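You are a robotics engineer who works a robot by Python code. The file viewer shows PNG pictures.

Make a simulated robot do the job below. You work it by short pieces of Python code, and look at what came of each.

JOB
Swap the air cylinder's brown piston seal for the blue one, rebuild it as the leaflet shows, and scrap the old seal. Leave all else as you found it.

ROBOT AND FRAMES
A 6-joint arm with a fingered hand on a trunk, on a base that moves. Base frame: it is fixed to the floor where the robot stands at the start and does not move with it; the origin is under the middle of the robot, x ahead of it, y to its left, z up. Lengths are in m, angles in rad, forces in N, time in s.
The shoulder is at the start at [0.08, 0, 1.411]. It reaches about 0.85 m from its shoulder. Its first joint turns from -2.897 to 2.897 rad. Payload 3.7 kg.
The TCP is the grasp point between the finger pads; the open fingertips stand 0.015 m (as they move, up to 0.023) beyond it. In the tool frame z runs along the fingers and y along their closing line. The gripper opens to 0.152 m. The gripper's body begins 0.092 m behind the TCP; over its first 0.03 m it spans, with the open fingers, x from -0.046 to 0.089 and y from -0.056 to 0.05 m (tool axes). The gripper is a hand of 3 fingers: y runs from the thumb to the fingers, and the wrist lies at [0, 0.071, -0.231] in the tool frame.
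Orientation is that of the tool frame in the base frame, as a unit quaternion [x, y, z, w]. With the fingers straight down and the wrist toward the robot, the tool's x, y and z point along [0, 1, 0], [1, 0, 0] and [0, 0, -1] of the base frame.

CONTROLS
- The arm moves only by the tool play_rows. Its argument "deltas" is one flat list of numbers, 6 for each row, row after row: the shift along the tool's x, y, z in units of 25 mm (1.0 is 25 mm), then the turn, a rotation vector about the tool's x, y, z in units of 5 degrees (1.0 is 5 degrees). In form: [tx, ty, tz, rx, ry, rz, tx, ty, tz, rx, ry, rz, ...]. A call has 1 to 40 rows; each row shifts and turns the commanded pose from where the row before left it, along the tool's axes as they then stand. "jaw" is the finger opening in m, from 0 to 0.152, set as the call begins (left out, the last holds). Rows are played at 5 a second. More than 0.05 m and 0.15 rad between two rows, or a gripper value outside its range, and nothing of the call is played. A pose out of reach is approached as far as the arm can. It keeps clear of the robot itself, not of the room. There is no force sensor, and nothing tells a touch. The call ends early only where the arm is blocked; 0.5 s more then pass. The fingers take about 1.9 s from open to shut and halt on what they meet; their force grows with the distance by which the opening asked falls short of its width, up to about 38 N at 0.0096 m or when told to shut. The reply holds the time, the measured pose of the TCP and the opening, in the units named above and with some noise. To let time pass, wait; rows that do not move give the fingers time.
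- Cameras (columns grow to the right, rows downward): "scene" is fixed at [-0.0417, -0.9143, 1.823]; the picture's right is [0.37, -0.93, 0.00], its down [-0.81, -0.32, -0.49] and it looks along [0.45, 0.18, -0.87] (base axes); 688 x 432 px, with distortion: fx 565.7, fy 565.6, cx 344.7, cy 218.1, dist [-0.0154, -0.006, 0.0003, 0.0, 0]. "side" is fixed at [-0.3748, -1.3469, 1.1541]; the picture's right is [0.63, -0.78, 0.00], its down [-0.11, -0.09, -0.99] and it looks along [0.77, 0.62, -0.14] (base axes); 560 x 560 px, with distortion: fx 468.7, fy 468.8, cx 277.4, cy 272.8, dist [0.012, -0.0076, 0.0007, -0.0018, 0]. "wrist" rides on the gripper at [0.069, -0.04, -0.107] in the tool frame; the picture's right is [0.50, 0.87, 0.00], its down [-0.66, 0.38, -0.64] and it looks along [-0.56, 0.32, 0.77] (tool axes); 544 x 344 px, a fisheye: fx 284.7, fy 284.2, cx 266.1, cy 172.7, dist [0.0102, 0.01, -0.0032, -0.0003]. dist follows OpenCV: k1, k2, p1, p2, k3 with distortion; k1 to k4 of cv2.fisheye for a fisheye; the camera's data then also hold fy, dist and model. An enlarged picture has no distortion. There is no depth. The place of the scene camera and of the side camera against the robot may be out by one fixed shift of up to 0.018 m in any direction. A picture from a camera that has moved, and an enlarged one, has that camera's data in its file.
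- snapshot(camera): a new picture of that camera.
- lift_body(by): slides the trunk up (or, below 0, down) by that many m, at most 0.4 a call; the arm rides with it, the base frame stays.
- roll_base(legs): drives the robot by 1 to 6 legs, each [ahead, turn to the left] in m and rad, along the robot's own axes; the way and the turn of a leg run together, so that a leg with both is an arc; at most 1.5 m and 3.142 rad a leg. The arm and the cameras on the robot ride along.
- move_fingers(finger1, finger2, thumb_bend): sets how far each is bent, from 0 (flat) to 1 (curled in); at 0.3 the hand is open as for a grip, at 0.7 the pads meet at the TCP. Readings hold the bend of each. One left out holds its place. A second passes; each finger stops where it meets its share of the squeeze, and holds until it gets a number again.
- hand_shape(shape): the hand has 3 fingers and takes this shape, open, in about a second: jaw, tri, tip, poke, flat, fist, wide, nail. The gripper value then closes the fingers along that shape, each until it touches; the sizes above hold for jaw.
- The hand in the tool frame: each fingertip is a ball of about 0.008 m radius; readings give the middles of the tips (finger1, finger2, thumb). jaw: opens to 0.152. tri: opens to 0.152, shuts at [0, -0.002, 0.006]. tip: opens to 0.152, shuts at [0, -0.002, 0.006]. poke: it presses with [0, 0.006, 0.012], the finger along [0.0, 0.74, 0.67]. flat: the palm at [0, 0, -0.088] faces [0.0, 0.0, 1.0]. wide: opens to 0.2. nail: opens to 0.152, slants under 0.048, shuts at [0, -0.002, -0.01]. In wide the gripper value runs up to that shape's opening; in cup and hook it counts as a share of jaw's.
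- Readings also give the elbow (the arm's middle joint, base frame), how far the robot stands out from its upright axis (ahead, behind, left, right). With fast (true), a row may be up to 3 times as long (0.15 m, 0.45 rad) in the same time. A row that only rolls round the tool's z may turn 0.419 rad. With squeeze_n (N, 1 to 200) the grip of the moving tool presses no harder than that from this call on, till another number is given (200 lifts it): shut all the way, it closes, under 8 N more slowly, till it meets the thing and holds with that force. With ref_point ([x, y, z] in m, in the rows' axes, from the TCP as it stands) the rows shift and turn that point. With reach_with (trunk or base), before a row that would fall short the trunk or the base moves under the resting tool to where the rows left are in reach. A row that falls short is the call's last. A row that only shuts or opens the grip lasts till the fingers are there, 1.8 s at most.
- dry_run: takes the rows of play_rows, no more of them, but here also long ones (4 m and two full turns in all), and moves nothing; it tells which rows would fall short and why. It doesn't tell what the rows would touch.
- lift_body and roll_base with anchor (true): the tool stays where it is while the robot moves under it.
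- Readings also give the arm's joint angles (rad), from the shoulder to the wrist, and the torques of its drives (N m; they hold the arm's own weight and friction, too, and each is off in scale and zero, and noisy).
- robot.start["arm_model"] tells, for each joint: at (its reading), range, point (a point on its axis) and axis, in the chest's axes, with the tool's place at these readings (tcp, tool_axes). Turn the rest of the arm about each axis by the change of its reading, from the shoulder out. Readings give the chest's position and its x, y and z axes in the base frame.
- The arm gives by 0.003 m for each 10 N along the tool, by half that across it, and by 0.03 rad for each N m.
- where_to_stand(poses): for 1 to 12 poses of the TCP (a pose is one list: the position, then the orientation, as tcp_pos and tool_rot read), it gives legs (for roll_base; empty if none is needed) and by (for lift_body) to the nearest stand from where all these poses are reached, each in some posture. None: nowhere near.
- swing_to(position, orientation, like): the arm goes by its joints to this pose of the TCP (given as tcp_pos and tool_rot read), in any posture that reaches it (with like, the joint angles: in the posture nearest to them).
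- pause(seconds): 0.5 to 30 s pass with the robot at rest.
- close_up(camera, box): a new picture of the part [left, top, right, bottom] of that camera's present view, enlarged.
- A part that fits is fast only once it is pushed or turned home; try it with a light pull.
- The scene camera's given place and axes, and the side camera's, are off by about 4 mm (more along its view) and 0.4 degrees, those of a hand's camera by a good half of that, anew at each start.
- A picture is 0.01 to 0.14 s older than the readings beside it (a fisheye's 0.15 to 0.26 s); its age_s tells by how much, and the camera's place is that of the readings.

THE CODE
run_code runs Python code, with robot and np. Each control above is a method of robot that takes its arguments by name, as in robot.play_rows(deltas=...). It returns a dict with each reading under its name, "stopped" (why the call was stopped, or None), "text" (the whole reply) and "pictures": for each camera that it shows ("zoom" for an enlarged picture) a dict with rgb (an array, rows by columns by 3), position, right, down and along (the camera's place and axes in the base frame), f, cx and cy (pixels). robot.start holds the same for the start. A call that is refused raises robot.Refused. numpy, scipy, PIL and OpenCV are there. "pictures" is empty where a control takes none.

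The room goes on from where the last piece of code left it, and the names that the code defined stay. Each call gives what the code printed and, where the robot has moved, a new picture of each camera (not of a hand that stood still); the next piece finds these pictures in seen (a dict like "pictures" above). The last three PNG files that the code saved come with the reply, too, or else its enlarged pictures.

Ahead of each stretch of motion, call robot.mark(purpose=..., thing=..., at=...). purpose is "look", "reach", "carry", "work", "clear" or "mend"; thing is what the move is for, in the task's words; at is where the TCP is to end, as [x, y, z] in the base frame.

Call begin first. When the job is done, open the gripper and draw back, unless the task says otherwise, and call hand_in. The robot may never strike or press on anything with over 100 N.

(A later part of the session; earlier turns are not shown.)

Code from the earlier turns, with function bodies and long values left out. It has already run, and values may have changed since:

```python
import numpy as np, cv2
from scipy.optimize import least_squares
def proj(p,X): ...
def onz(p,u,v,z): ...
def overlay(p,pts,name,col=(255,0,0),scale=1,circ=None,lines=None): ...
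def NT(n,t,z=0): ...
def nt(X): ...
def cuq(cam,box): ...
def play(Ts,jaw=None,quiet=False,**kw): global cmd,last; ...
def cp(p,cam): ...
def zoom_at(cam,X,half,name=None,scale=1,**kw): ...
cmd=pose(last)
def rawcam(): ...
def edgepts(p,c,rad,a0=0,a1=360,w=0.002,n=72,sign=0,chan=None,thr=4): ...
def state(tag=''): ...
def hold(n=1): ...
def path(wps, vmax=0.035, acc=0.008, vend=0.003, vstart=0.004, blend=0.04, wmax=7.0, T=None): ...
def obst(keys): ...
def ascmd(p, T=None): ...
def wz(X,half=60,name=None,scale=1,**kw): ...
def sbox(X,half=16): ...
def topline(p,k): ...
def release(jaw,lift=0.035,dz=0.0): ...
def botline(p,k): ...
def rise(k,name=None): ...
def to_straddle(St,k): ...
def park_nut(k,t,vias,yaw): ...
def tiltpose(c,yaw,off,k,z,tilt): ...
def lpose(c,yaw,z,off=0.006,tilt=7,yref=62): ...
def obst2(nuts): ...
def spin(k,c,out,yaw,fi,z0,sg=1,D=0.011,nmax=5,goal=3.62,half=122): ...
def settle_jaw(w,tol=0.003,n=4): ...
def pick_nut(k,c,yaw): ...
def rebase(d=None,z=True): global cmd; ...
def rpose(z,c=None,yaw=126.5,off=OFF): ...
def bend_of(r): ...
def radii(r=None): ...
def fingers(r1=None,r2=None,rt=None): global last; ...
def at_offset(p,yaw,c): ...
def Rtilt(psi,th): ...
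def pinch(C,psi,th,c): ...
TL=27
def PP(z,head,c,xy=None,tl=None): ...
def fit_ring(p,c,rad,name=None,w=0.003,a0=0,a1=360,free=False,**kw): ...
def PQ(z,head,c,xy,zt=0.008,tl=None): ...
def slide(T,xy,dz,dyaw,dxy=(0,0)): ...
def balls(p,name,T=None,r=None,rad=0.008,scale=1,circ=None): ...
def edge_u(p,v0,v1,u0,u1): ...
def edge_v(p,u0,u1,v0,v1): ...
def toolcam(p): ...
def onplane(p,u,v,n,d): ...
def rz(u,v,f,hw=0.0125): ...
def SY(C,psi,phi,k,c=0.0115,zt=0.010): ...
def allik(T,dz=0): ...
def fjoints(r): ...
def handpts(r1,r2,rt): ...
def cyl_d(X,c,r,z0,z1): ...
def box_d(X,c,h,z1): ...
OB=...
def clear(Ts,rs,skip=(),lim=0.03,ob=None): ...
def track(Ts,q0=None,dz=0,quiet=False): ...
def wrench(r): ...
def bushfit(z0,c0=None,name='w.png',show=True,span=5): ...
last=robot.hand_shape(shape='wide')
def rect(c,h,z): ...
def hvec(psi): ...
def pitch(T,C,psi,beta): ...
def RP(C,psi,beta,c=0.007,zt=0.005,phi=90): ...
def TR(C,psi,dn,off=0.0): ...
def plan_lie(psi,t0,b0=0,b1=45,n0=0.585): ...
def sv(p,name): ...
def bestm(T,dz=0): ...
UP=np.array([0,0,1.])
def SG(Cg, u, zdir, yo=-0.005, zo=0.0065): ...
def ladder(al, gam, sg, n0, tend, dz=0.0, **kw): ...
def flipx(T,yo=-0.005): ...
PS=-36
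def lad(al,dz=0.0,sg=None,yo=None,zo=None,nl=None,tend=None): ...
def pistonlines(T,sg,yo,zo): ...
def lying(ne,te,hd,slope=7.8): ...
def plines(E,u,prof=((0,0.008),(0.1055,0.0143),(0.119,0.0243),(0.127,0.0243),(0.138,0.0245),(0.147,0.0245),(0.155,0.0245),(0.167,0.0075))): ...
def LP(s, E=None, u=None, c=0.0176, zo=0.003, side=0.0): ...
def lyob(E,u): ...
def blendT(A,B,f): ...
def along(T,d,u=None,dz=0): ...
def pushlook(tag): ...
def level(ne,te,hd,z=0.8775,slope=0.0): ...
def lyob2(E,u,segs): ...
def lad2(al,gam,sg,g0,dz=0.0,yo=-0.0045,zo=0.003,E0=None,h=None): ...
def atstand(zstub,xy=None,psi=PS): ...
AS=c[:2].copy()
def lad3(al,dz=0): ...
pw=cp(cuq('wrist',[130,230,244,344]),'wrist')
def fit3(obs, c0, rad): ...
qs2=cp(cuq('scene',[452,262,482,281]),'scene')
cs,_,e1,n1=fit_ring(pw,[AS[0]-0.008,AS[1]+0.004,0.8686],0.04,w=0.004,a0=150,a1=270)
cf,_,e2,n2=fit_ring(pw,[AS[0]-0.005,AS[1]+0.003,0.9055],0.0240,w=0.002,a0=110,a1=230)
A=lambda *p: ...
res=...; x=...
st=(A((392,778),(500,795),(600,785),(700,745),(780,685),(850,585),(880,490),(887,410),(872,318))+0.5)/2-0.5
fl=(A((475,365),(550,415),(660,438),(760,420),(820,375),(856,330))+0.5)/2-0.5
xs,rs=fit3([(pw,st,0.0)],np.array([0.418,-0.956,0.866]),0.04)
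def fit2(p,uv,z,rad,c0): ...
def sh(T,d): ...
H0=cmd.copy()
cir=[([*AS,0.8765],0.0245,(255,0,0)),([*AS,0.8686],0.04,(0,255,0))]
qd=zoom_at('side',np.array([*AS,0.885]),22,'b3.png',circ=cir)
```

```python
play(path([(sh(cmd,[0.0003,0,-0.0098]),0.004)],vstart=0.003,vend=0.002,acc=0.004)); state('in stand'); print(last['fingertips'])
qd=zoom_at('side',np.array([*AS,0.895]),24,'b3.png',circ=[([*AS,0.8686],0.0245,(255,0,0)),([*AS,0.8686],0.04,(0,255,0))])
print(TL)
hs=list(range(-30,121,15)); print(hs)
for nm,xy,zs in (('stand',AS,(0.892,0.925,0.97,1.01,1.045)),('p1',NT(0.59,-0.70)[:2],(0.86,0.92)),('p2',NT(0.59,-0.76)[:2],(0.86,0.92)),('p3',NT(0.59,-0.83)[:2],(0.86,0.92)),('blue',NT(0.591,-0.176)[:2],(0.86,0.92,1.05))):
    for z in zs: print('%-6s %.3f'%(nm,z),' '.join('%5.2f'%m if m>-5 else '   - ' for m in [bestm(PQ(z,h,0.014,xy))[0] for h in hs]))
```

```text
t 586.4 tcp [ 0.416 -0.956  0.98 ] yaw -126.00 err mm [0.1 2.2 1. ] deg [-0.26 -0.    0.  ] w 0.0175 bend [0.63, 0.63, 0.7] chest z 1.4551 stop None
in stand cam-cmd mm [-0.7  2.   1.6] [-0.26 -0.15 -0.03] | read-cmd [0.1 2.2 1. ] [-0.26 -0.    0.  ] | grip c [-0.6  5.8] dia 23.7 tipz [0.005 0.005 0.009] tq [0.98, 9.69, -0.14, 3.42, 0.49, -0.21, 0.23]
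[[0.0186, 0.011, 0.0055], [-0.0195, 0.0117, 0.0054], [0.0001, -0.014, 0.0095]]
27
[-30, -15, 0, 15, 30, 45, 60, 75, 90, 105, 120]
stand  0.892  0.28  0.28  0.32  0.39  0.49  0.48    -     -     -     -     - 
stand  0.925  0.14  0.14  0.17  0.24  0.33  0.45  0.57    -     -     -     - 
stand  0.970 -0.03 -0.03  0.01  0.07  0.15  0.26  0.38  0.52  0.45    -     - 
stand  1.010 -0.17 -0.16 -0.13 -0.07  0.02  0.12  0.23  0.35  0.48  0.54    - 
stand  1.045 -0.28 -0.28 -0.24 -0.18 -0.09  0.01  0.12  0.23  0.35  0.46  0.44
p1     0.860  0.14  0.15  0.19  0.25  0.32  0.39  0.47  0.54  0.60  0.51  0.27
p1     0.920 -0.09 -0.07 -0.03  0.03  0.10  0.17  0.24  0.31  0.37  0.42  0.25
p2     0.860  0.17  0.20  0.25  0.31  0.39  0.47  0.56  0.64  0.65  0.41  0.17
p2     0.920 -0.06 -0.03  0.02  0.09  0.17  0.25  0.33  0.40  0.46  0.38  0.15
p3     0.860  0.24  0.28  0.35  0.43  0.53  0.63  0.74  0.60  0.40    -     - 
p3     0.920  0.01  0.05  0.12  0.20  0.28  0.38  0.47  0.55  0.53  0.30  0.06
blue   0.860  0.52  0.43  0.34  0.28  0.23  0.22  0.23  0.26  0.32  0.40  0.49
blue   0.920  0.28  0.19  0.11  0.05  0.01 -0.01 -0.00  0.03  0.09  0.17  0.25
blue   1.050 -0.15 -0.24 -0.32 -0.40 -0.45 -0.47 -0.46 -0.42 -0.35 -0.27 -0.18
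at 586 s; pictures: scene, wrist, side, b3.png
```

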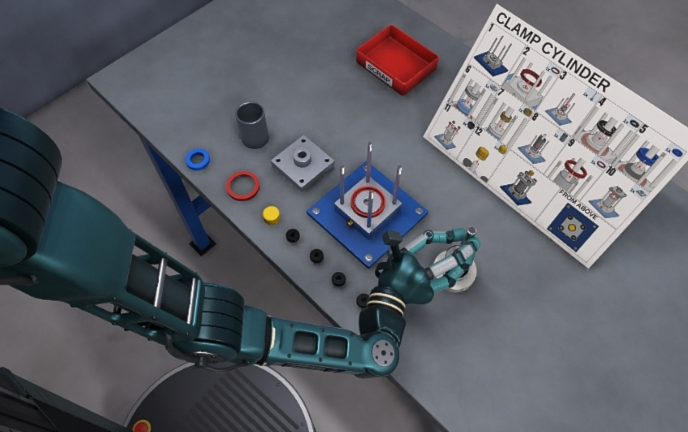

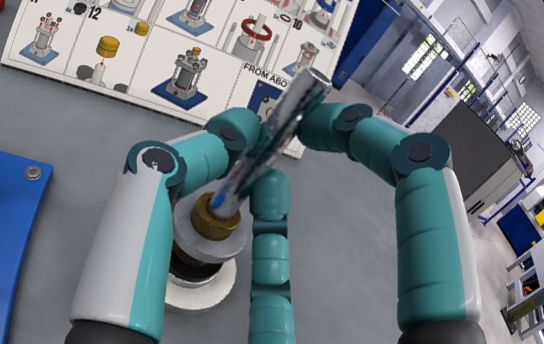

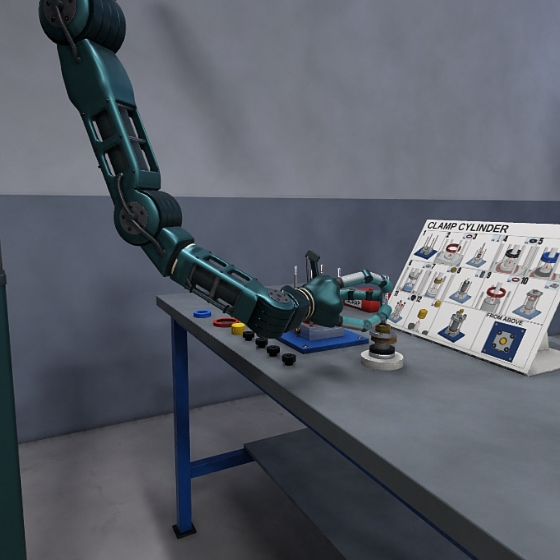

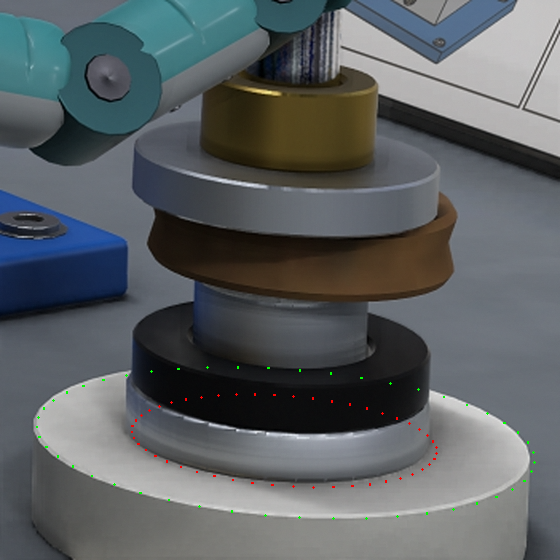

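```python
def vcyl(xy,r,z0,z1):
    def f(X):
        a=np.maximum(z0-X[:,2],X[:,2]-z1); b=np.hypot(X[:,0]-xy[0],X[:,1]-xy[1])-r
        return np.where((a>0)&(b>0),np.hypot(a,b),np.maximum(a,b))
    return f
AS=AS+np.array([-0.0003,0.0007])
OB3={k:v for k,v in OB.items() if k not in ('rod','bush','stack','disc')}
OB3.update(rod=vcyl(AS,0.008,0.86,1.0235),bush=vcyl(AS,0.0143,0.9156,0.929),washer=vcyl(AS,0.0243,0.9076,0.9156),seal=vcyl(AS+0.006*hvec(10)[:2],0.0255,0.8965,0.9076),low=vcyl(AS,0.0245,0.8686,0.8853),disc=vcyl(AS,0.04,0.853,0.8686))
HW=45
Pw=PQ(0.9125,HW,0.0165,AS,zt=0.009)
Pa=PQ(0.945,HW,0.022,AS-0.004*hvec(HW-23.5)[:2],zt=0.006)
R1=sh(cmd,-0.022*hvec(PS)+0.004*UP)
R2=blendT(R1,Pa,0.5); R2[:3,3]=np.array([*AS,0.985])-0.042*hvec(-8)
Ts=path([R1,R2,Pa],vmax=0.03,wmax=8.4,acc=0.007,blend=[0.015,0.05],vend=0.006)
print(len(Ts)); track(Ts)
for i,T in enumerate(Ts): print(i,np.round(nt(T[:3,3]),3),end=' '); clear([T],(0.05,0.05,0.05),lim=0.02,ob=OB3)
print('pinch open',end=' '); clear([Pw],(0.05,0.05,0.05),lim=0.03,ob=OB3); print('shut',end=' '); clear([Pw],(0.033,0.033,0.05),lim=0.03,ob=OB3)
```

```text
21
rows 21 min margin 0.19 @11 max jump 0.12 min |q6| 1.31 end q [ 0.611  0.673  0.     0.907 -0.22  -1.635 -1.331]
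0 [ 0.757 -0.711  0.98 ] bush 8.6@0(f2.2)  washer 12.3@0(f2.2)  rod 13.0@0(f1.2)
1 [ 0.746 -0.709  0.982] bush 14.4@0(f2.2)  washer 17.4@0(f2.2)  rod 17.9@0(f1.2)
2 [ 0.741 -0.709  0.983] rod 18.4@0(f1.2)  bush 19.4@0(f2.2)
3 [ 0.74  -0.711  0.983] rod 15.7@0(f1.2)
4 [ 0.739 -0.712  0.983] rod 13.2@0(f1.2)
5 [ 0.738 -0.714  0.984] rod 11.2@0(f1.2)
6 [ 0.736 -0.716  0.984] rod 10.0@0(f1.2)
7 [ 0.735 -0.718  0.984] rod 9.5@0(f1.2)
8 [ 0.734 -0.719  0.984] rod 10.0@0(f1.2)
9 [ 0.733 -0.721  0.984] rod 11.3@0(f1.2)
10 [ 0.733 -0.722  0.983] rod 12.8@0(f1.2)
11 [ 0.734 -0.724  0.979] rod 14.9@0(f1.2)
12 [ 0.736 -0.724  0.975] rod 17.0@0(f1.2)
13 [ 0.739 -0.725  0.969] rod 19.2@0(f1.2)
14 [ 0.741 -0.726  0.964] 
15 [ 0.744 -0.727  0.959] 
16 [ 0.746 -0.728  0.954] 
17 [ 0.749 -0.729  0.949] 
18 [ 0.751 -0.729  0.945] 
19 [ 0.752 -0.73   0.942] 
20 [ 0.753 -0.73   0.94 ] 
pinch open rod 9.7@0(palm)  washer 11.7@0(f1.2)  seal 12.2@0(f2.2)  disc 18.3@0(ft.2)  bush 21.4@0(f1.2)  table 23.8@0(ft.2)  low 28.1@0(ft.2)
shut washer -3.7@0(f1.2)  seal 0.1@0(f2.2)  bush 6.3@0(f1.2)  rod 9.7@0(palm)  disc 18.3@0(ft.2)  low 22.2@0(f1.2)  table 23.8@0(ft.2)
at 586 s; pictures: none, as the robot has not moved
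```

```python
robot.mark(purpose='reach',thing='grey washer with the brass bush on it',at=list(Pw[:3,3]))
play(hold(3)+Ts,jaw=0.084); state('above washer'); print(last['fingertips'])
cir=[([*AS,0.9156],0.0243,(255,0,0)),([*AS,0.929],0.0143,(255,0,0)),([*AS,0.8686],0.04,(0,255,0)),([*AS,1.0235],0.007,(255,0,0))]
p=ascmd(rawcam()); overlay(p,None,'b1.png',scale=2,circ=cir)
qd=zoom_at('side',np.array([*AS,0.905]),28,'b3.png',circ=cir); qs=zoom_at('scene',np.array([*AS,0.93]),40,'b2.png',circ=cir)
```

```text
t 592.7 tcp [ 0.398 -0.968  0.939] yaw 21.77 err mm [-1.8  2.3 -1. ] deg [ 0.08 -0.48  0.21] w 0.0845 bend [0.48, 0.48, 0.47] chest z 1.455 stop None
above washer cam-cmd mm [-1.9  2.9 -1.1] [ 0.22 -0.52  0.13] | read-cmd [-1.8  2.3 -1. ] [ 0.08 -0.48  0.21] | grip c [-0.4  0.2] dia 84.8 tipz [0.006 0.007 0.005] tq [0.74, 17.87, 0.08, 4.62, -0.2, 0.05, 0.07]
[[0.0434, 0.0252, 0.0065], [-0.044, 0.0255, 0.0069], [-0.0007, -0.0502, 0.0055]]
at 593 s; pictures: scene, wrist, side, b1.png, b3.png, b2.png
```

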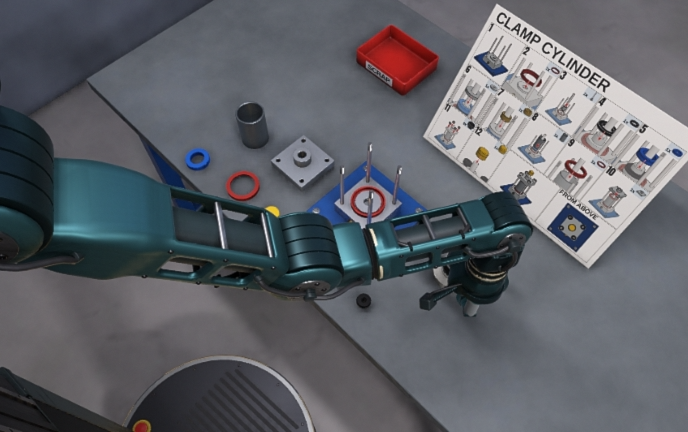

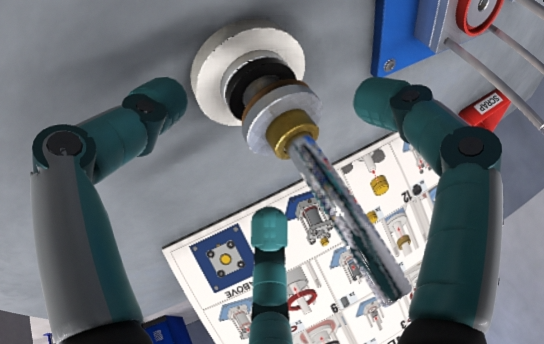

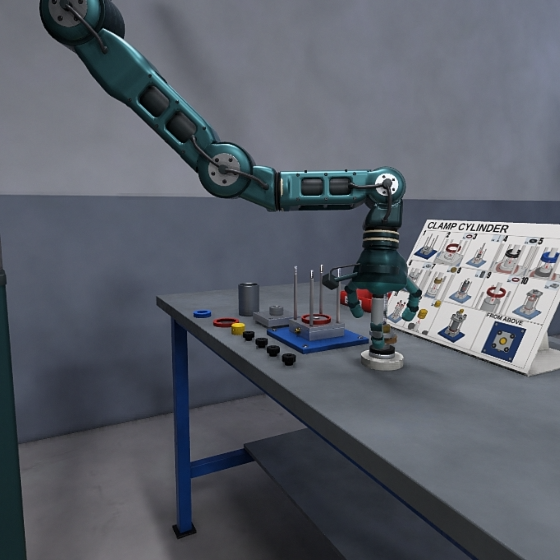

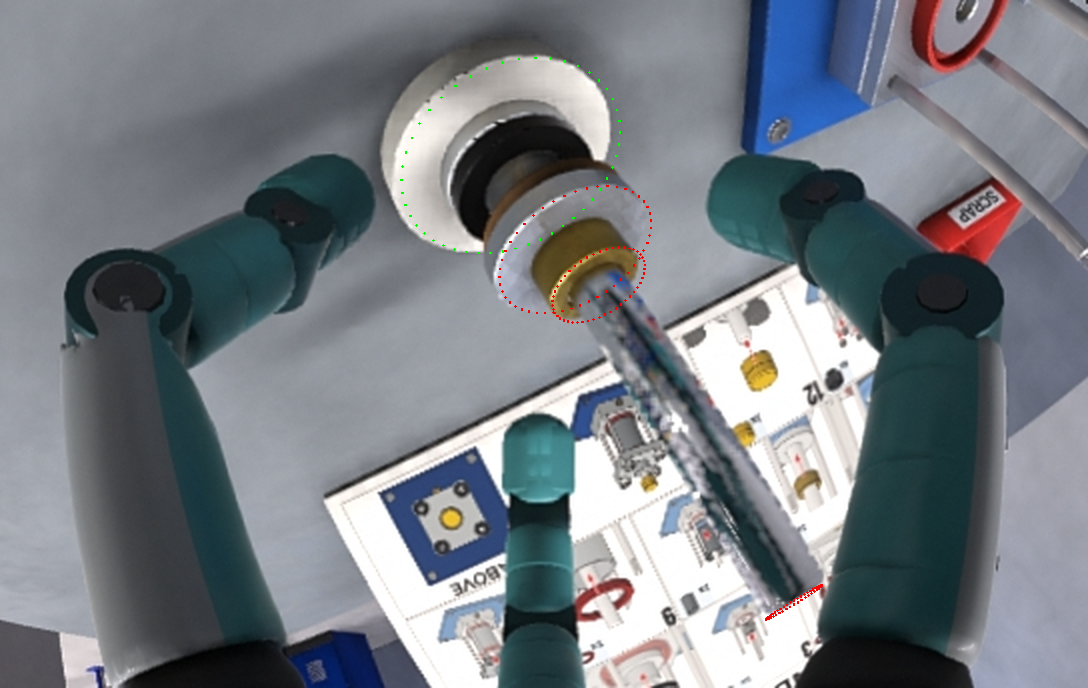

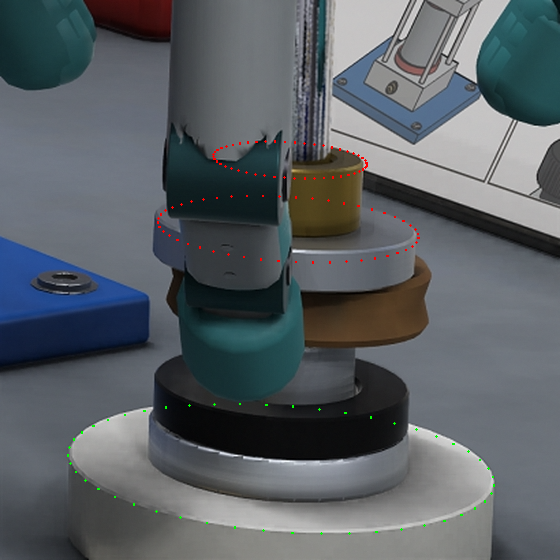

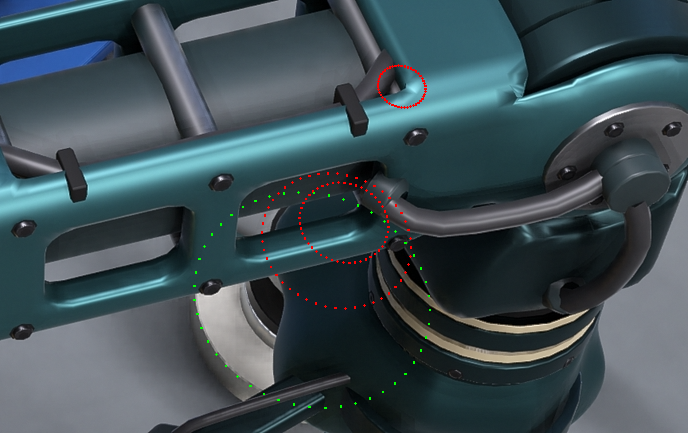

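```python
def ringfit(p,c,rad,w=0.003,a0=0,a1=360,freez=True,**kw):
    c=np.array(c,float)
    for ww in (w,0.0015,0.0008):
        uv=edgepts(p,c,rad,a0,a1,w=ww,**kw)
        def f(x):
            z=x[2] if freez else c[2]
            X=np.array([onz(p,u,v,z)[:2] for u,v in uv]); return np.r_[np.linalg.norm(X-x[:2],axis=1)-rad,0.02*(x[2]-c[2])]
        s=least_squares(f,c,loss='cauchy',f_scale=0.0002,x_scale=0.001); c=s.x.copy()
    return c,float(np.median(np.abs(s.fun))),len(uv)
def intool(X,T=None): return np.round((np.linalg.inv(cmd if T is None else T)@np.r_[X,1])[:3]*1000,1)
Pw=PQ(0.9135,HW,0.0165,AS+[0.0008,-0.0014],zt=0.009)
play(path([(Pw,0.010)],vstart=0.005,acc=0.005,vend=0.002)); state('at washer')
cir=[([*AS,0.916],0.0243,(255,0,0)),([*AS,0.9294],0.0143,(255,0,0)),([*AS,0.8686],0.04,(0,255,0))]
p=wz(np.array([*AS,0.916]),75,'b1.png',circ=cir,scale=2)
qd=zoom_at('side',np.array([*AS,0.905]),30); balls(qd,'b3.png',circ=cir)
```

```text
t 594.0 tcp [ 0.407 -0.966  0.912] yaw 21.56 err mm [-0.1  2.3 -1.6] deg [-0.04 -0.06  0.03] w 0.0845 bend [0.48, 0.48, 0.47] chest z 1.455 stop None
at washer cam-cmd mm [-0.8  2.2 -1. ] [-0.03 -0.11  0.09] | read-cmd [-0.1  2.3 -1.6] [-0.04 -0.06  0.03] | grip c [-0.4  0.2] dia 84.8 tipz [0.006 0.007 0.005] tq [0.59, 17.28, -0.24, 4.64, -0.13, -0.21, 0.15]
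at 594 s; pictures: scene, wrist, side, b1.png, b3.png
```

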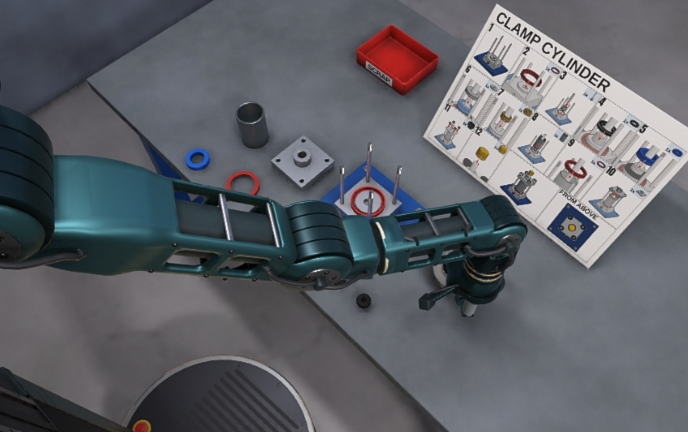

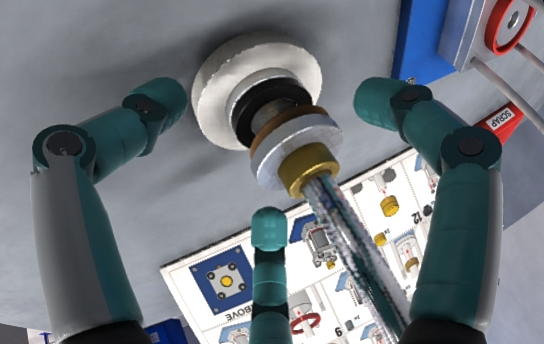

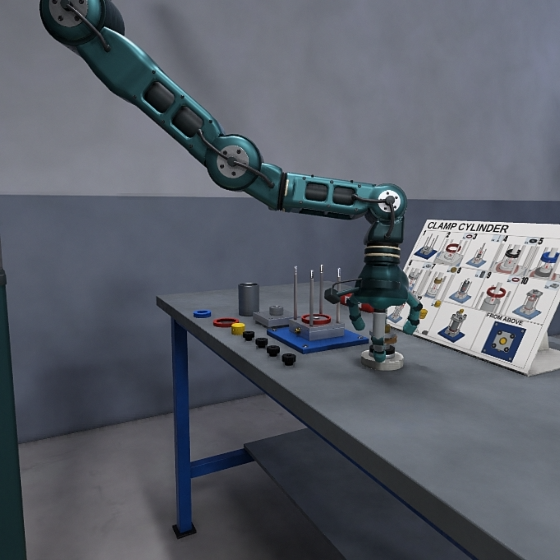

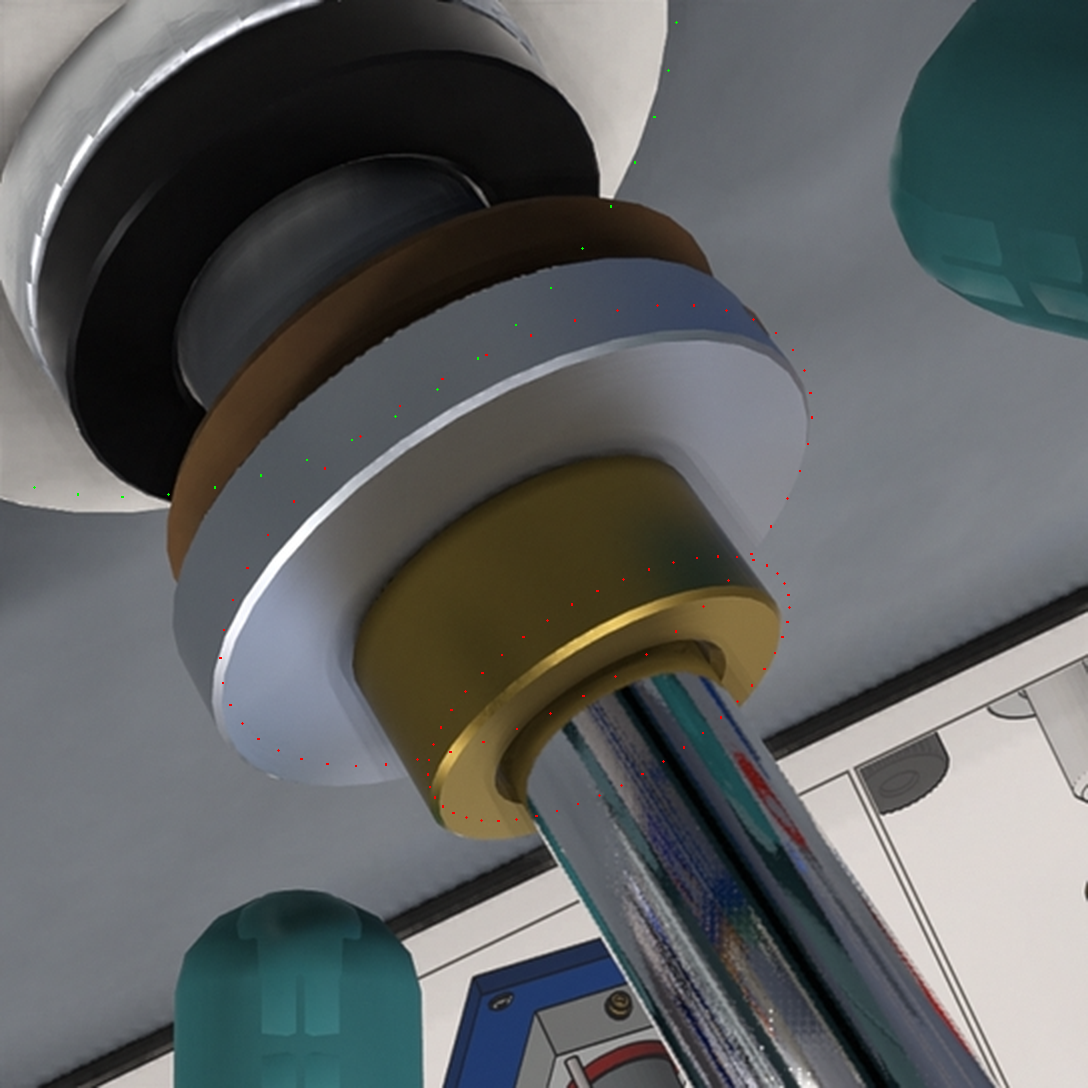

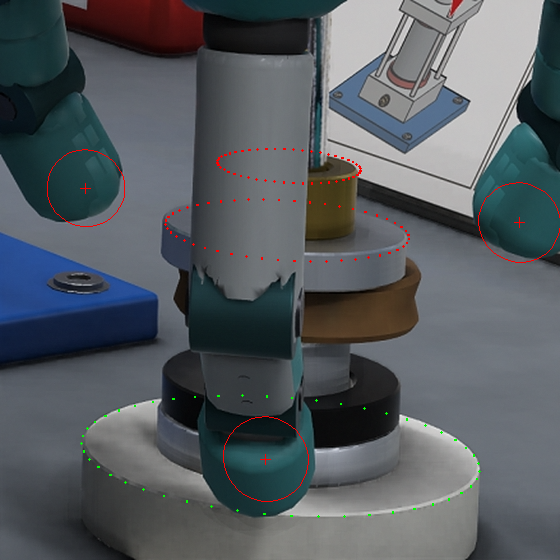

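```python
def fitpts(p,uv,rad,c0,sc=1):
    uv=(np.array(uv,float)+0.5)/sc-0.5
    def f(x):
        X=np.array([onz(p,u,v,x[2])[:2] for u,v in uv]); return np.linalg.norm(X-x[:2],axis=1)-rad
    s=least_squares(f,np.array(c0,float),x_scale=0.001); return s.x,np.round(s.fun*1000,2)
cw,res=fitpts(p,[(213,690),(240,606),(330,492),(450,405),(570,350),(680,330),(770,348),(806,420),(790,500),(340,786),(250,765)],0.0243,[*AS,0.917],2)
print(cw,np.round((cw[:2]-AS)*1000,1),res,'washer mid in tool',intool(cw-[0,0,0.0035]))
cb,res=fitpts(p,[(430,790),(470,722),(560,648),(660,598),(740,587),(779,615),(770,665),(480,838)],0.0143,[*AS,0.93],2); print(cb,res)
```

```text
[ 0.424 -0.961  0.917] [ 0.5 -1.3] [ 0.31 -0.16 -0.32 -0.38 -0.04  0.26  0.6  -0.07 -0.41 -0.25  0.4 ] washer mid in tool [ 0.2 16.3  8.7]
[ 0.43  -0.962  0.928] [ 0.4  -0.17 -0.48  0.08  0.39  0.18 -0.38 -0.06]
at 594 s; pictures: none, as the robot has not moved
```

```python
fingers(r1=0.020,r2=0.020); print(last['fingertips']); state('washer pinched')
PW0=cmd.copy(); AW=cw[:2].copy()
PK_W=NT(0.589,-0.735)[:2]
robot.mark(purpose='carry',thing='grey washer and brass bush, off the rod to the table',at=list(PQ(0.8575,22,0.0165,PK_W,zt=0.009)[:3,3]))
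play(path([(slide(PW0,AW,0.030,0),0.008)],vstart=0.002,acc=0.003,vend=0.006)); state('lift 30')
p=wz(np.array([*AW,0.94]),85,'b1.png',scale=2)
qd=zoom_at('side',np.array([*AS,0.92]),40,'b3.png',circ=[([*AS,0.8686],0.04,(0,255,0)),([*AS,0.8686],0.0245,(255,0,0))])
```

```text
t 595.0 bend [0.55, 0.56, 0.47] radii [0.035 0.033 0.05 ] z [0.01  0.01  0.005] None
[[0.0308, 0.017, 0.0101], [-0.0284, 0.0168, 0.0102], [-0.0007, -0.0502, 0.0055]]
washer pinched cam-cmd mm [-1.  2.  1.] [-0.15 -0.32  0.15] | read-cmd [0.3 0.4 2.1] [-0.19 -0.27  0.07] | grip c [  1.3 -10.2] dia 64.2 tipz [0.01  0.01  0.005] tq [1.06, 14.94, 0.05, 3.79, -0.36, -0.03, 0.19]
t 596.4 tcp [ 0.407 -0.967  0.943] yaw 21.58 err mm [-0.3  1.1 -1. ] deg [-0.14  0.    0.01] w 0.0555 bend [0.58, 0.59, 0.47] chest z 1.4548 stop None
lift 30 cam-cmd mm [-1.1  1.7  0.2] [-0.02  0.08  0.03] | read-cmd [-0.3  1.1 -1. ] [-0.14  0.    0.01] | grip c [  1.1 -13.1] dia 58.3 tipz [0.009 0.009 0.005] tq [1.06, 19.22, -0.32, 4.4, -0.09, -0.03, 0.11]
at 596 s; pictures: scene, wrist, side, b1.png, b3.png
```

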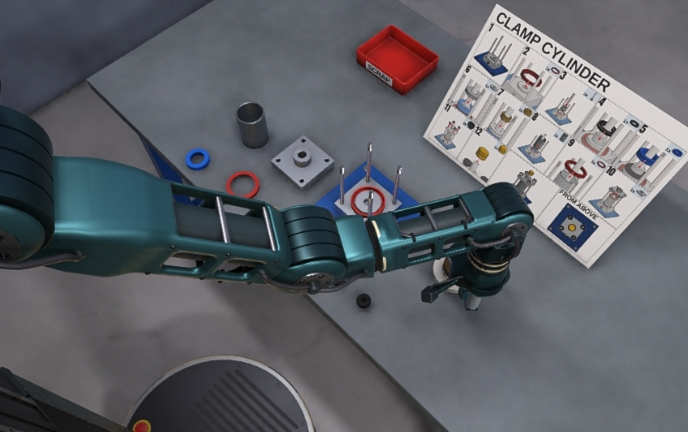

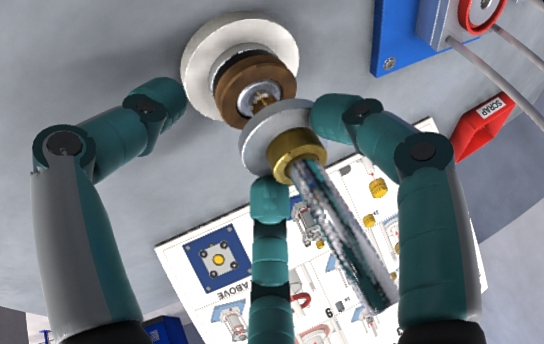

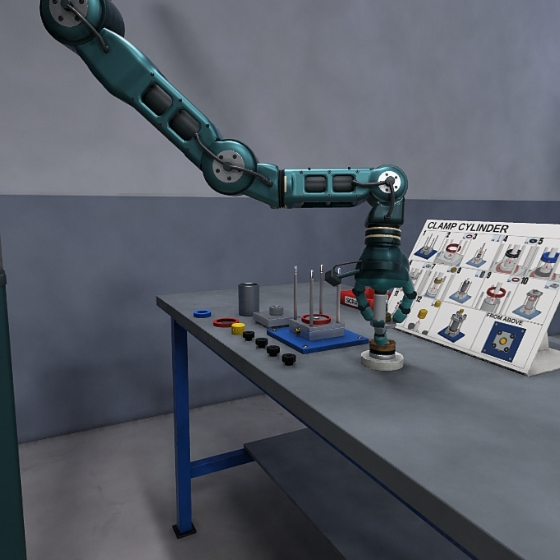

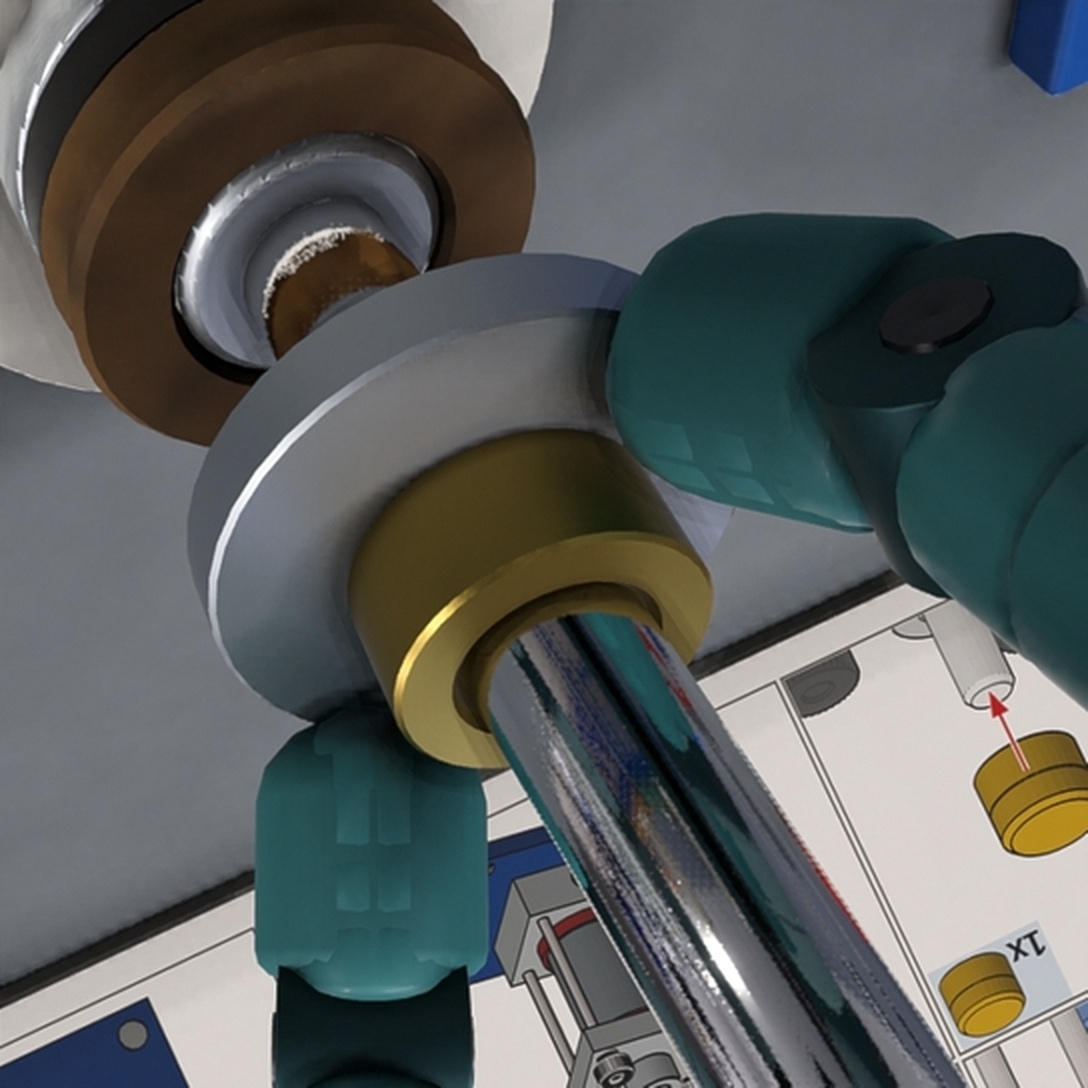

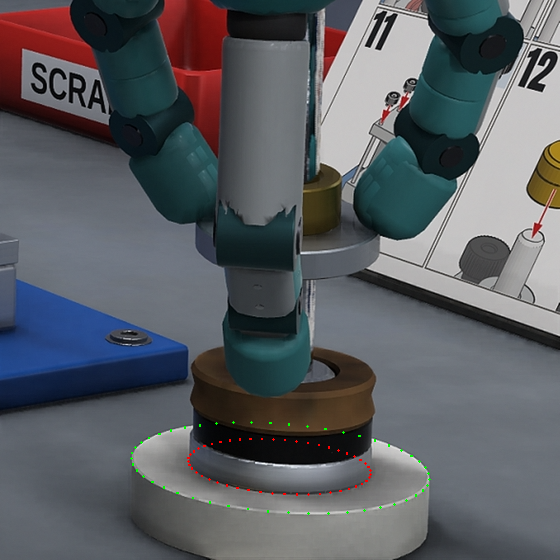

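```python
print(last['fingertips'])
cw2,res=fitpts(p,[(208,590),(235,510),(300,425),(400,350),(500,313),(600,308),(230,665),(290,716),(725,530)],0.0243,[*AS,0.942],2)
print(cw2,res,'washer top in tool',intool(cw2))
qd=zoom_at('side',np.array([*AS,0.94]),22); balls(qd,'b3.png')
pz=ascmd(cuq('wrist',[270,70,360,160])); balls(pz,'b1.png')
pz2=ascmd(cuq('wrist',[225,135,315,225])); balls(pz2,'b2.png')
```

```text
[[0.0251, 0.0153, 0.0095], [-0.0236, 0.0147, 0.009], [-0.0007, -0.0502, 0.0055]]
[ 0.411 -0.96   0.944] [ 0.34  0.68  0.86  0.64 -0.33 -1.76 -0.76 -0.83  0.87] washer top in tool [6.7 6.6 3.2]
at 596 s; pictures: b3.png, b1.png, b2.png
```

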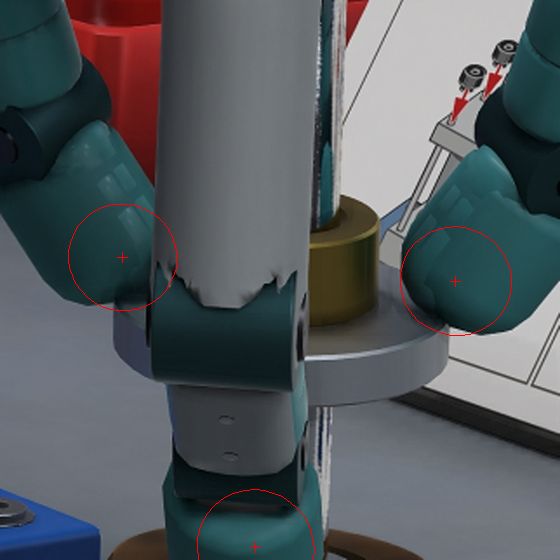

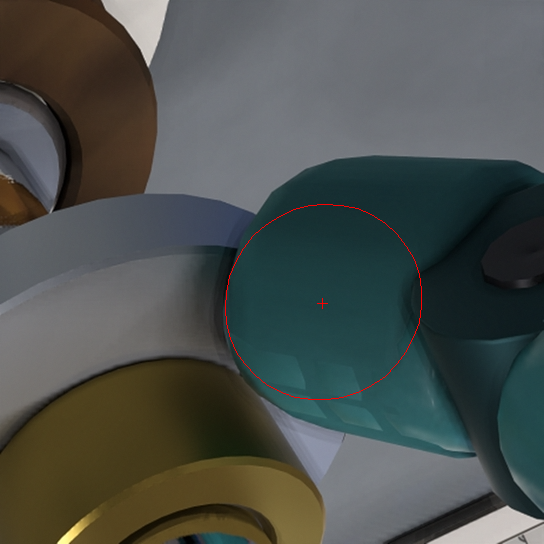

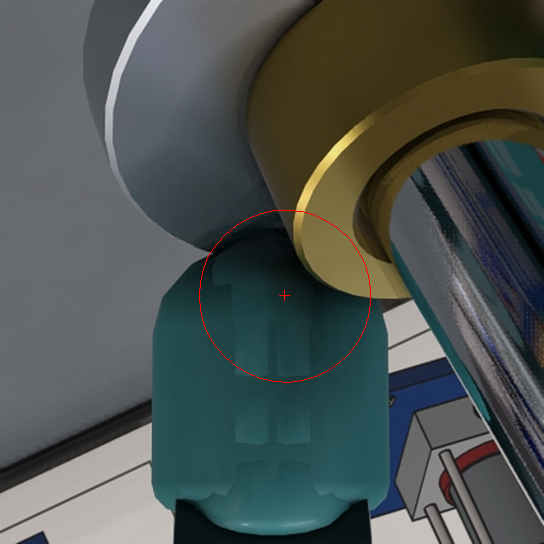

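```python
def circle3(c,nx,ny,rad,dz=0,N=720):
    n=np.array([nx,ny,1.]); n/=np.linalg.norm(n); e1=np.cross([0,1,0],n); e1/=np.linalg.norm(e1); e2=np.cross(n,e1); a=np.linspace(0,2*np.pi,N,endpoint=False)[:,None]
    return np.array(c)+dz*n+rad*(np.cos(a)*e1+np.sin(a)*e2)
def fit5(obs,x0,prior=None):
    def f(x):
        out=[]
        for p,uv,rad,dz in obs:
            Q=proj(p,circle3(x[:3],x[3],x[4],rad,dz)); N=len(Q)
            for u in uv:
                i=int(np.argmin(np.linalg.norm(Q-u,axis=1))); t=Q[(i+1)%N]-Q[i-1]; t/=np.linalg.norm(t); out.append((u-Q[i])@np.array([t[1],-t[0]]))
        return np.array(out)
    s=least_squares(f,np.array(x0,float),x_scale=[.001,.001,.001,.02,.02],jac='3-point',diff_step=None); return s.x,np.round(s.fun,1)
h2=lambda *p:(np.array(p,float)+0.5)/2-0.5
top=h2((208,590),(235,510),(300,425),(400,350),(500,313),(600,308),(230,665),(290,716),(725,530))
bot=h2((188,520),(225,425),(300,335),(400,277),(520,253),(620,266))
x,res=fit5([(p,top,0.0243,-0.0003),(p,bot,0.0243,-0.0077)],[*AS,0.940,0,0]); 
hh=hvec(HW-23.5); ll=np.cross(UP,hh); n=np.array([x[3],x[4],0])
print('washer wrist',np.round(x[:3],4),'tilt toward heading %.1f, left %.1f'%(np.degrees(n@hh),np.degrees(n@ll)),res,intool(x[:3]))
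xb,res=fit5([(p,h2((393,695),(420,635),(480,577),(560,539),(640,535),(695,555),(712,595),(690,660),(410,735),(470,768)),0.0143,-0.0004),(p,h2((350,590),(385,510),(460,455),(550,428),(610,440)),0.0143,-0.013)],[*AS,0.953,0,0]); n=np.array([xb[3],xb[4],0])
print('bush wrist',np.round(xb[:3],4),'tilt toward heading %.1f, left %.1f'%(np.degrees(n@hh),np.degrees(n@ll)),res,intool(xb[:3]))
xs,res=fit5([(qd,A((113,317),(125,337),(145,348),(320,360),(380,355),(425,343),(447,322),(400,272)),0.0243,-0.0003),(qd,A((114,345),(140,377),(320,405),(380,399),(425,385),(447,362)),0.0243,-0.0077)],[*AS,0.940,0,0]); n=np.array([xs[3],xs[4],0])
print('washer side',np.round(xs[:3],4),'tilt toward heading %.1f, left %.1f'%(np.degrees(n@hh),np.degrees(n@ll)),res)
overlay(p,None,'b1.png',scale=2,lines=[circle3(x[:3],x[3],x[4],0.0243,d) for d in (0,-0.008)]+[circle3(xb[:3],xb[3],xb[4],0.0143,d) for d in (0,-0.0134)])
zoom_at('side',np.array([*AS,0.945]),55,'b3.png',circ=[([*AS,0.8686],0.04,(0,255,0)),([*AS,0.8686],0.0245,(255,0,0))])
```

```text
washer wrist [ 0.419 -0.962  0.94 ] tilt toward heading -6.4, left 0.9 [-1.5  0.8  1.1 -0.6 -0.8  0.4  0.2  0.3 -0.1 -0.3  1.3 -1.  -0.7  1.1 -0.3] [ 1.7  9.6 10. ]
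bush wrist [ 0.423 -0.963  0.95 ] tilt toward heading -7.0, left 0.2 [-1.2  0.5 -0.2 -0.7  1.2 -0.6  0.1  0.5  1.2 -1.  -0.   0.1  0.9 -0.7 -0.2] [-0.8 17.8  2.4]
washer side [ 0.415 -0.964  0.939] tilt toward heading -5.8, left 2.5 [-0.  -5.7 -6.4  1.5 -2.1 -5.2 -2.7 -0.7 -1.4  8.1  5.3  2.6  0.7  1.1]
at 596 s; pictures: b1.png, b3.png
```

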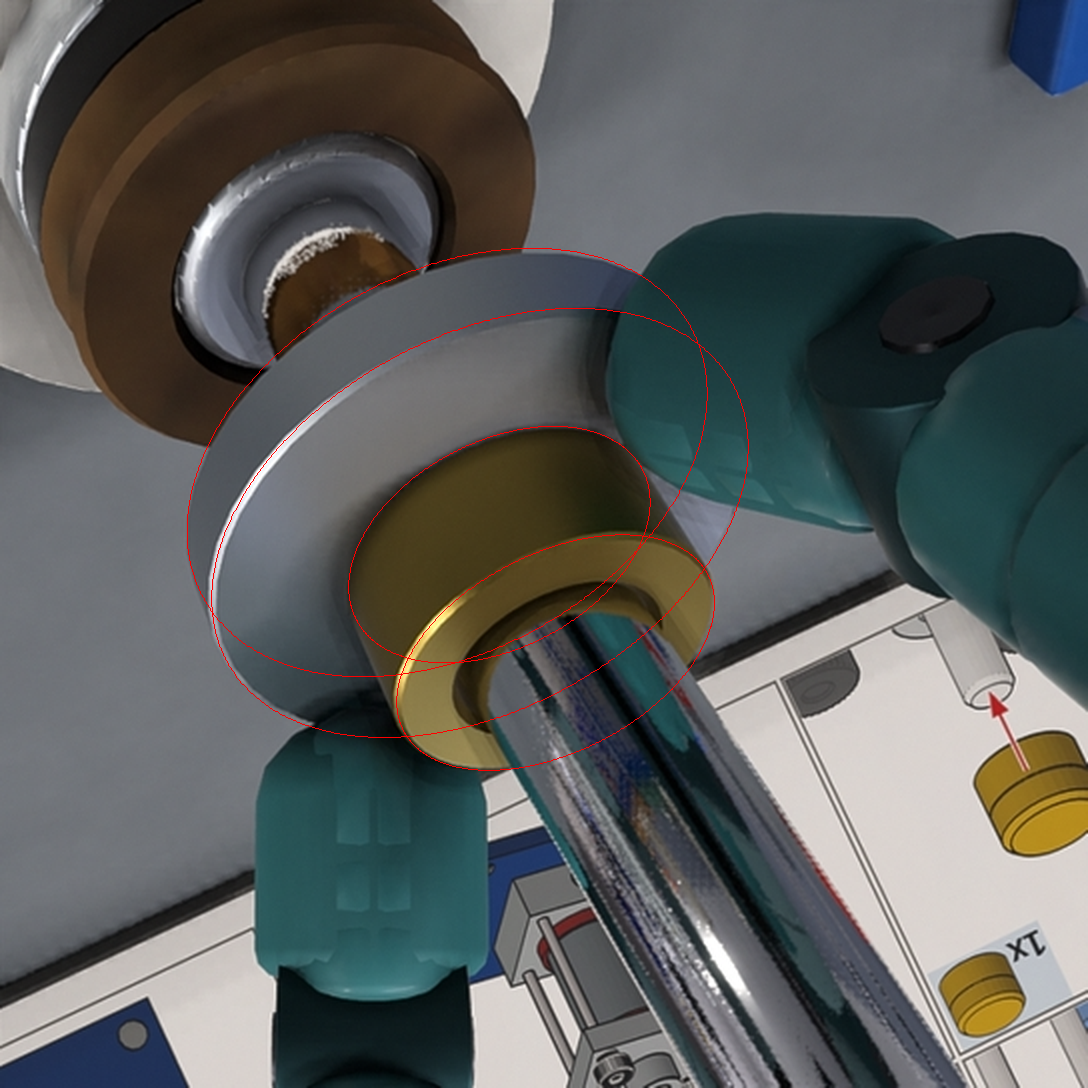

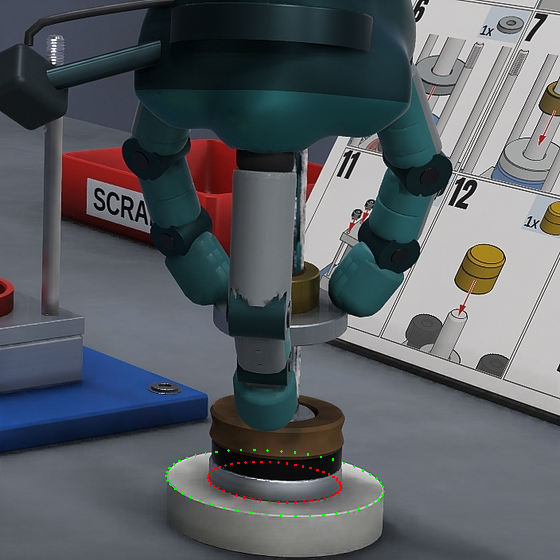

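```python
pr=ascmd(rawcam())
cir=[([*AS,0.8686],0.04,(0,255,0)),([*AS,0.8765],0.0245,(255,255,0)),([*AS,0.8965],0.014,(255,0,0)),([*AS,0.97],0.008,(255,0,0)),([*AS,1.0],0.008,(255,0,0)),([*AS,1.0235],0.008,(255,0,0))]
overlay(pr,None,'b1.png',scale=2,circ=cir)
pz=ascmd(cuq('wrist',[170,0,320,150])); overlay(pz,None,'b2.png',circ=cir,scale=2)
zoom_at('side',np.array([*AS,0.89]),22,'b3.png',circ=cir)
```

```text
at 596 s; pictures: b1.png, b2.png, b3.png
```

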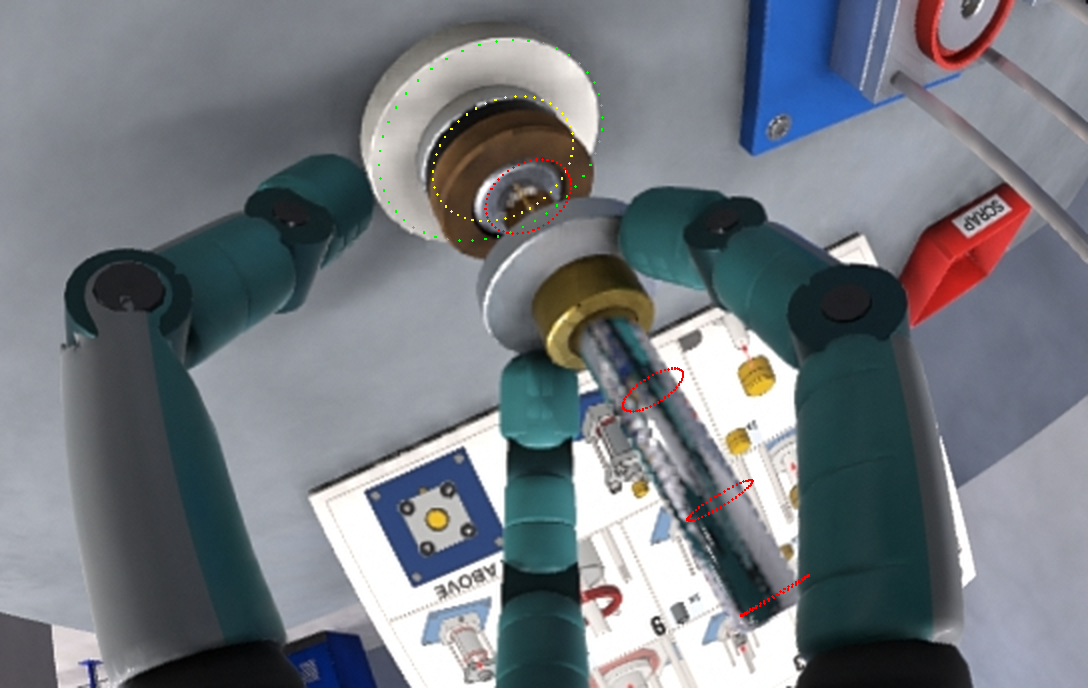

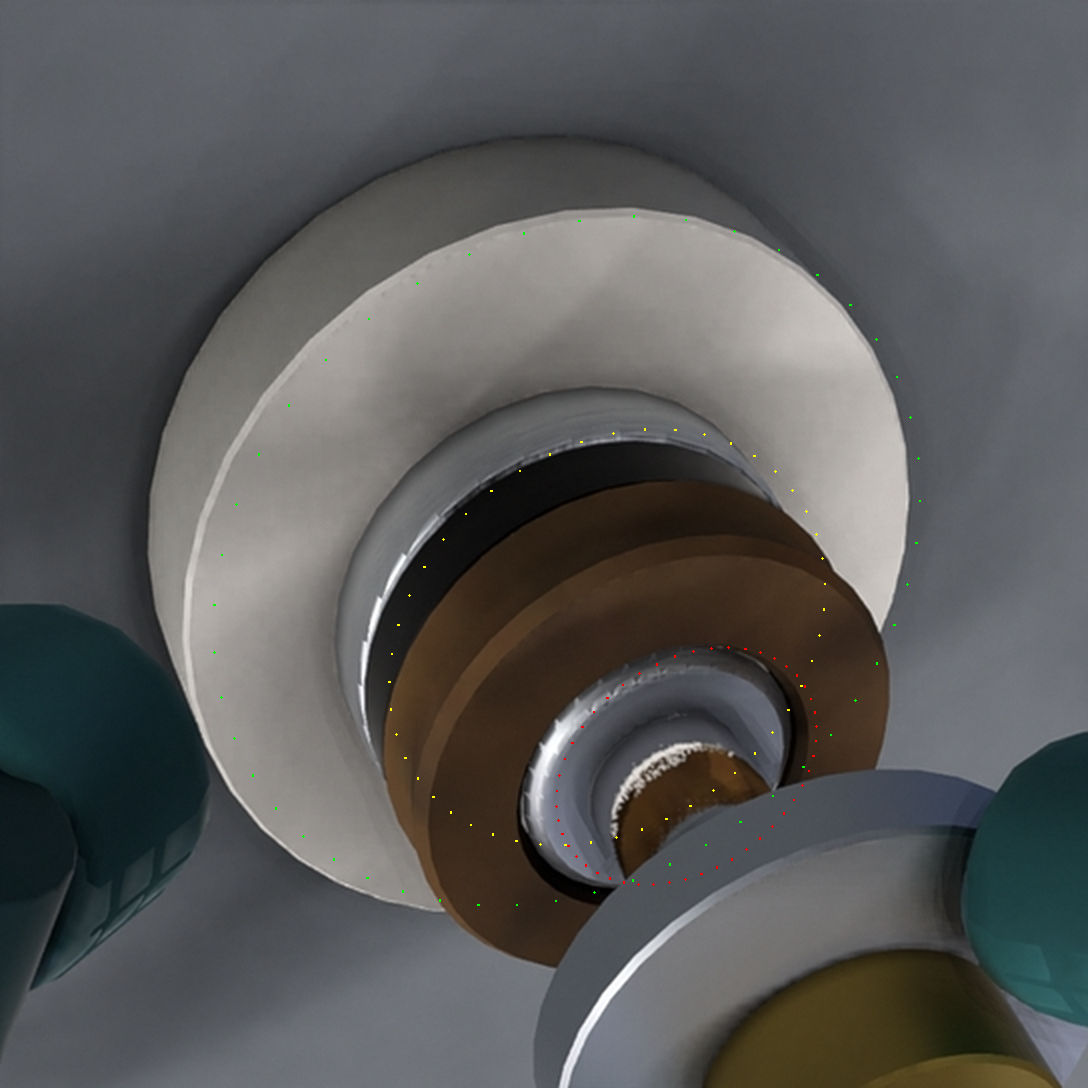

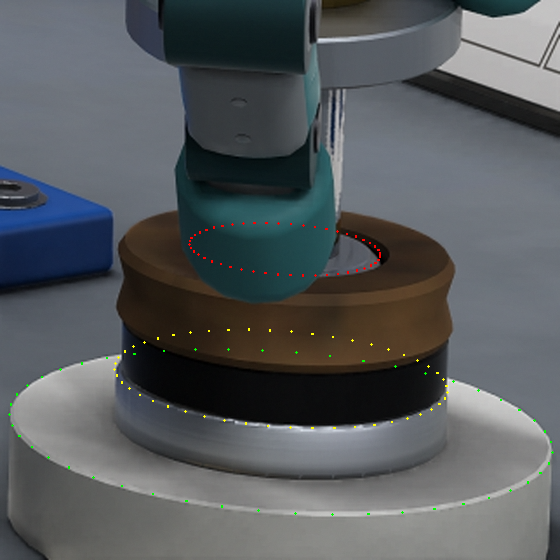

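```python
robot.mark(purpose='mend',thing='grey washer, slipping in the pinch: back onto the seal',at=list(sh(cmd,0.003*hh-0.034*UP)[:3,3]))
D0=cmd.copy()
play(path([(sh(D0,0.0015*hh-0.016*UP),0.007)],vstart=0.002,acc=0.003,vend=0.005)); state('down 16'); print(last['fingertips'])
p=wz(np.array([*AW,0.925]),85,'b1.png',scale=2)
qd=zoom_at('side',np.array([*AS,0.915]),32,'b3.png',circ=[([*AS,0.8686],0.04,(0,255,0)),([*AS,0.8686],0.0245,(255,0,0))])
```

```text
t 597.7 tcp [ 0.408 -0.968  0.928] yaw 21.54 err mm [-0.4 -0.1  0.2] deg [ 0.05 -0.12  0.04] w 0.0505 bend [0.62, 0.62, 0.47] chest z 1.4549 stop None
down 16 cam-cmd mm [-0.7  1.8  1.4] [ 0.05 -0.19  0.03] | read-cmd [-0.4 -0.1  0.2] [ 0.05 -0.12  0.04] | grip c [  0.1 -15.8] dia 52.7 tipz [0.009 0.007 0.005] tq [0.27, 18.31, -0.12, 4.31, -0.17, -0.05, 0.17]
[[0.0194, 0.0126, 0.0091], [-0.0202, 0.0119, 0.0074], [-0.0007, -0.0502, 0.0055]]
at 598 s; pictures: scene, wrist, side, b1.png, b3.png
```

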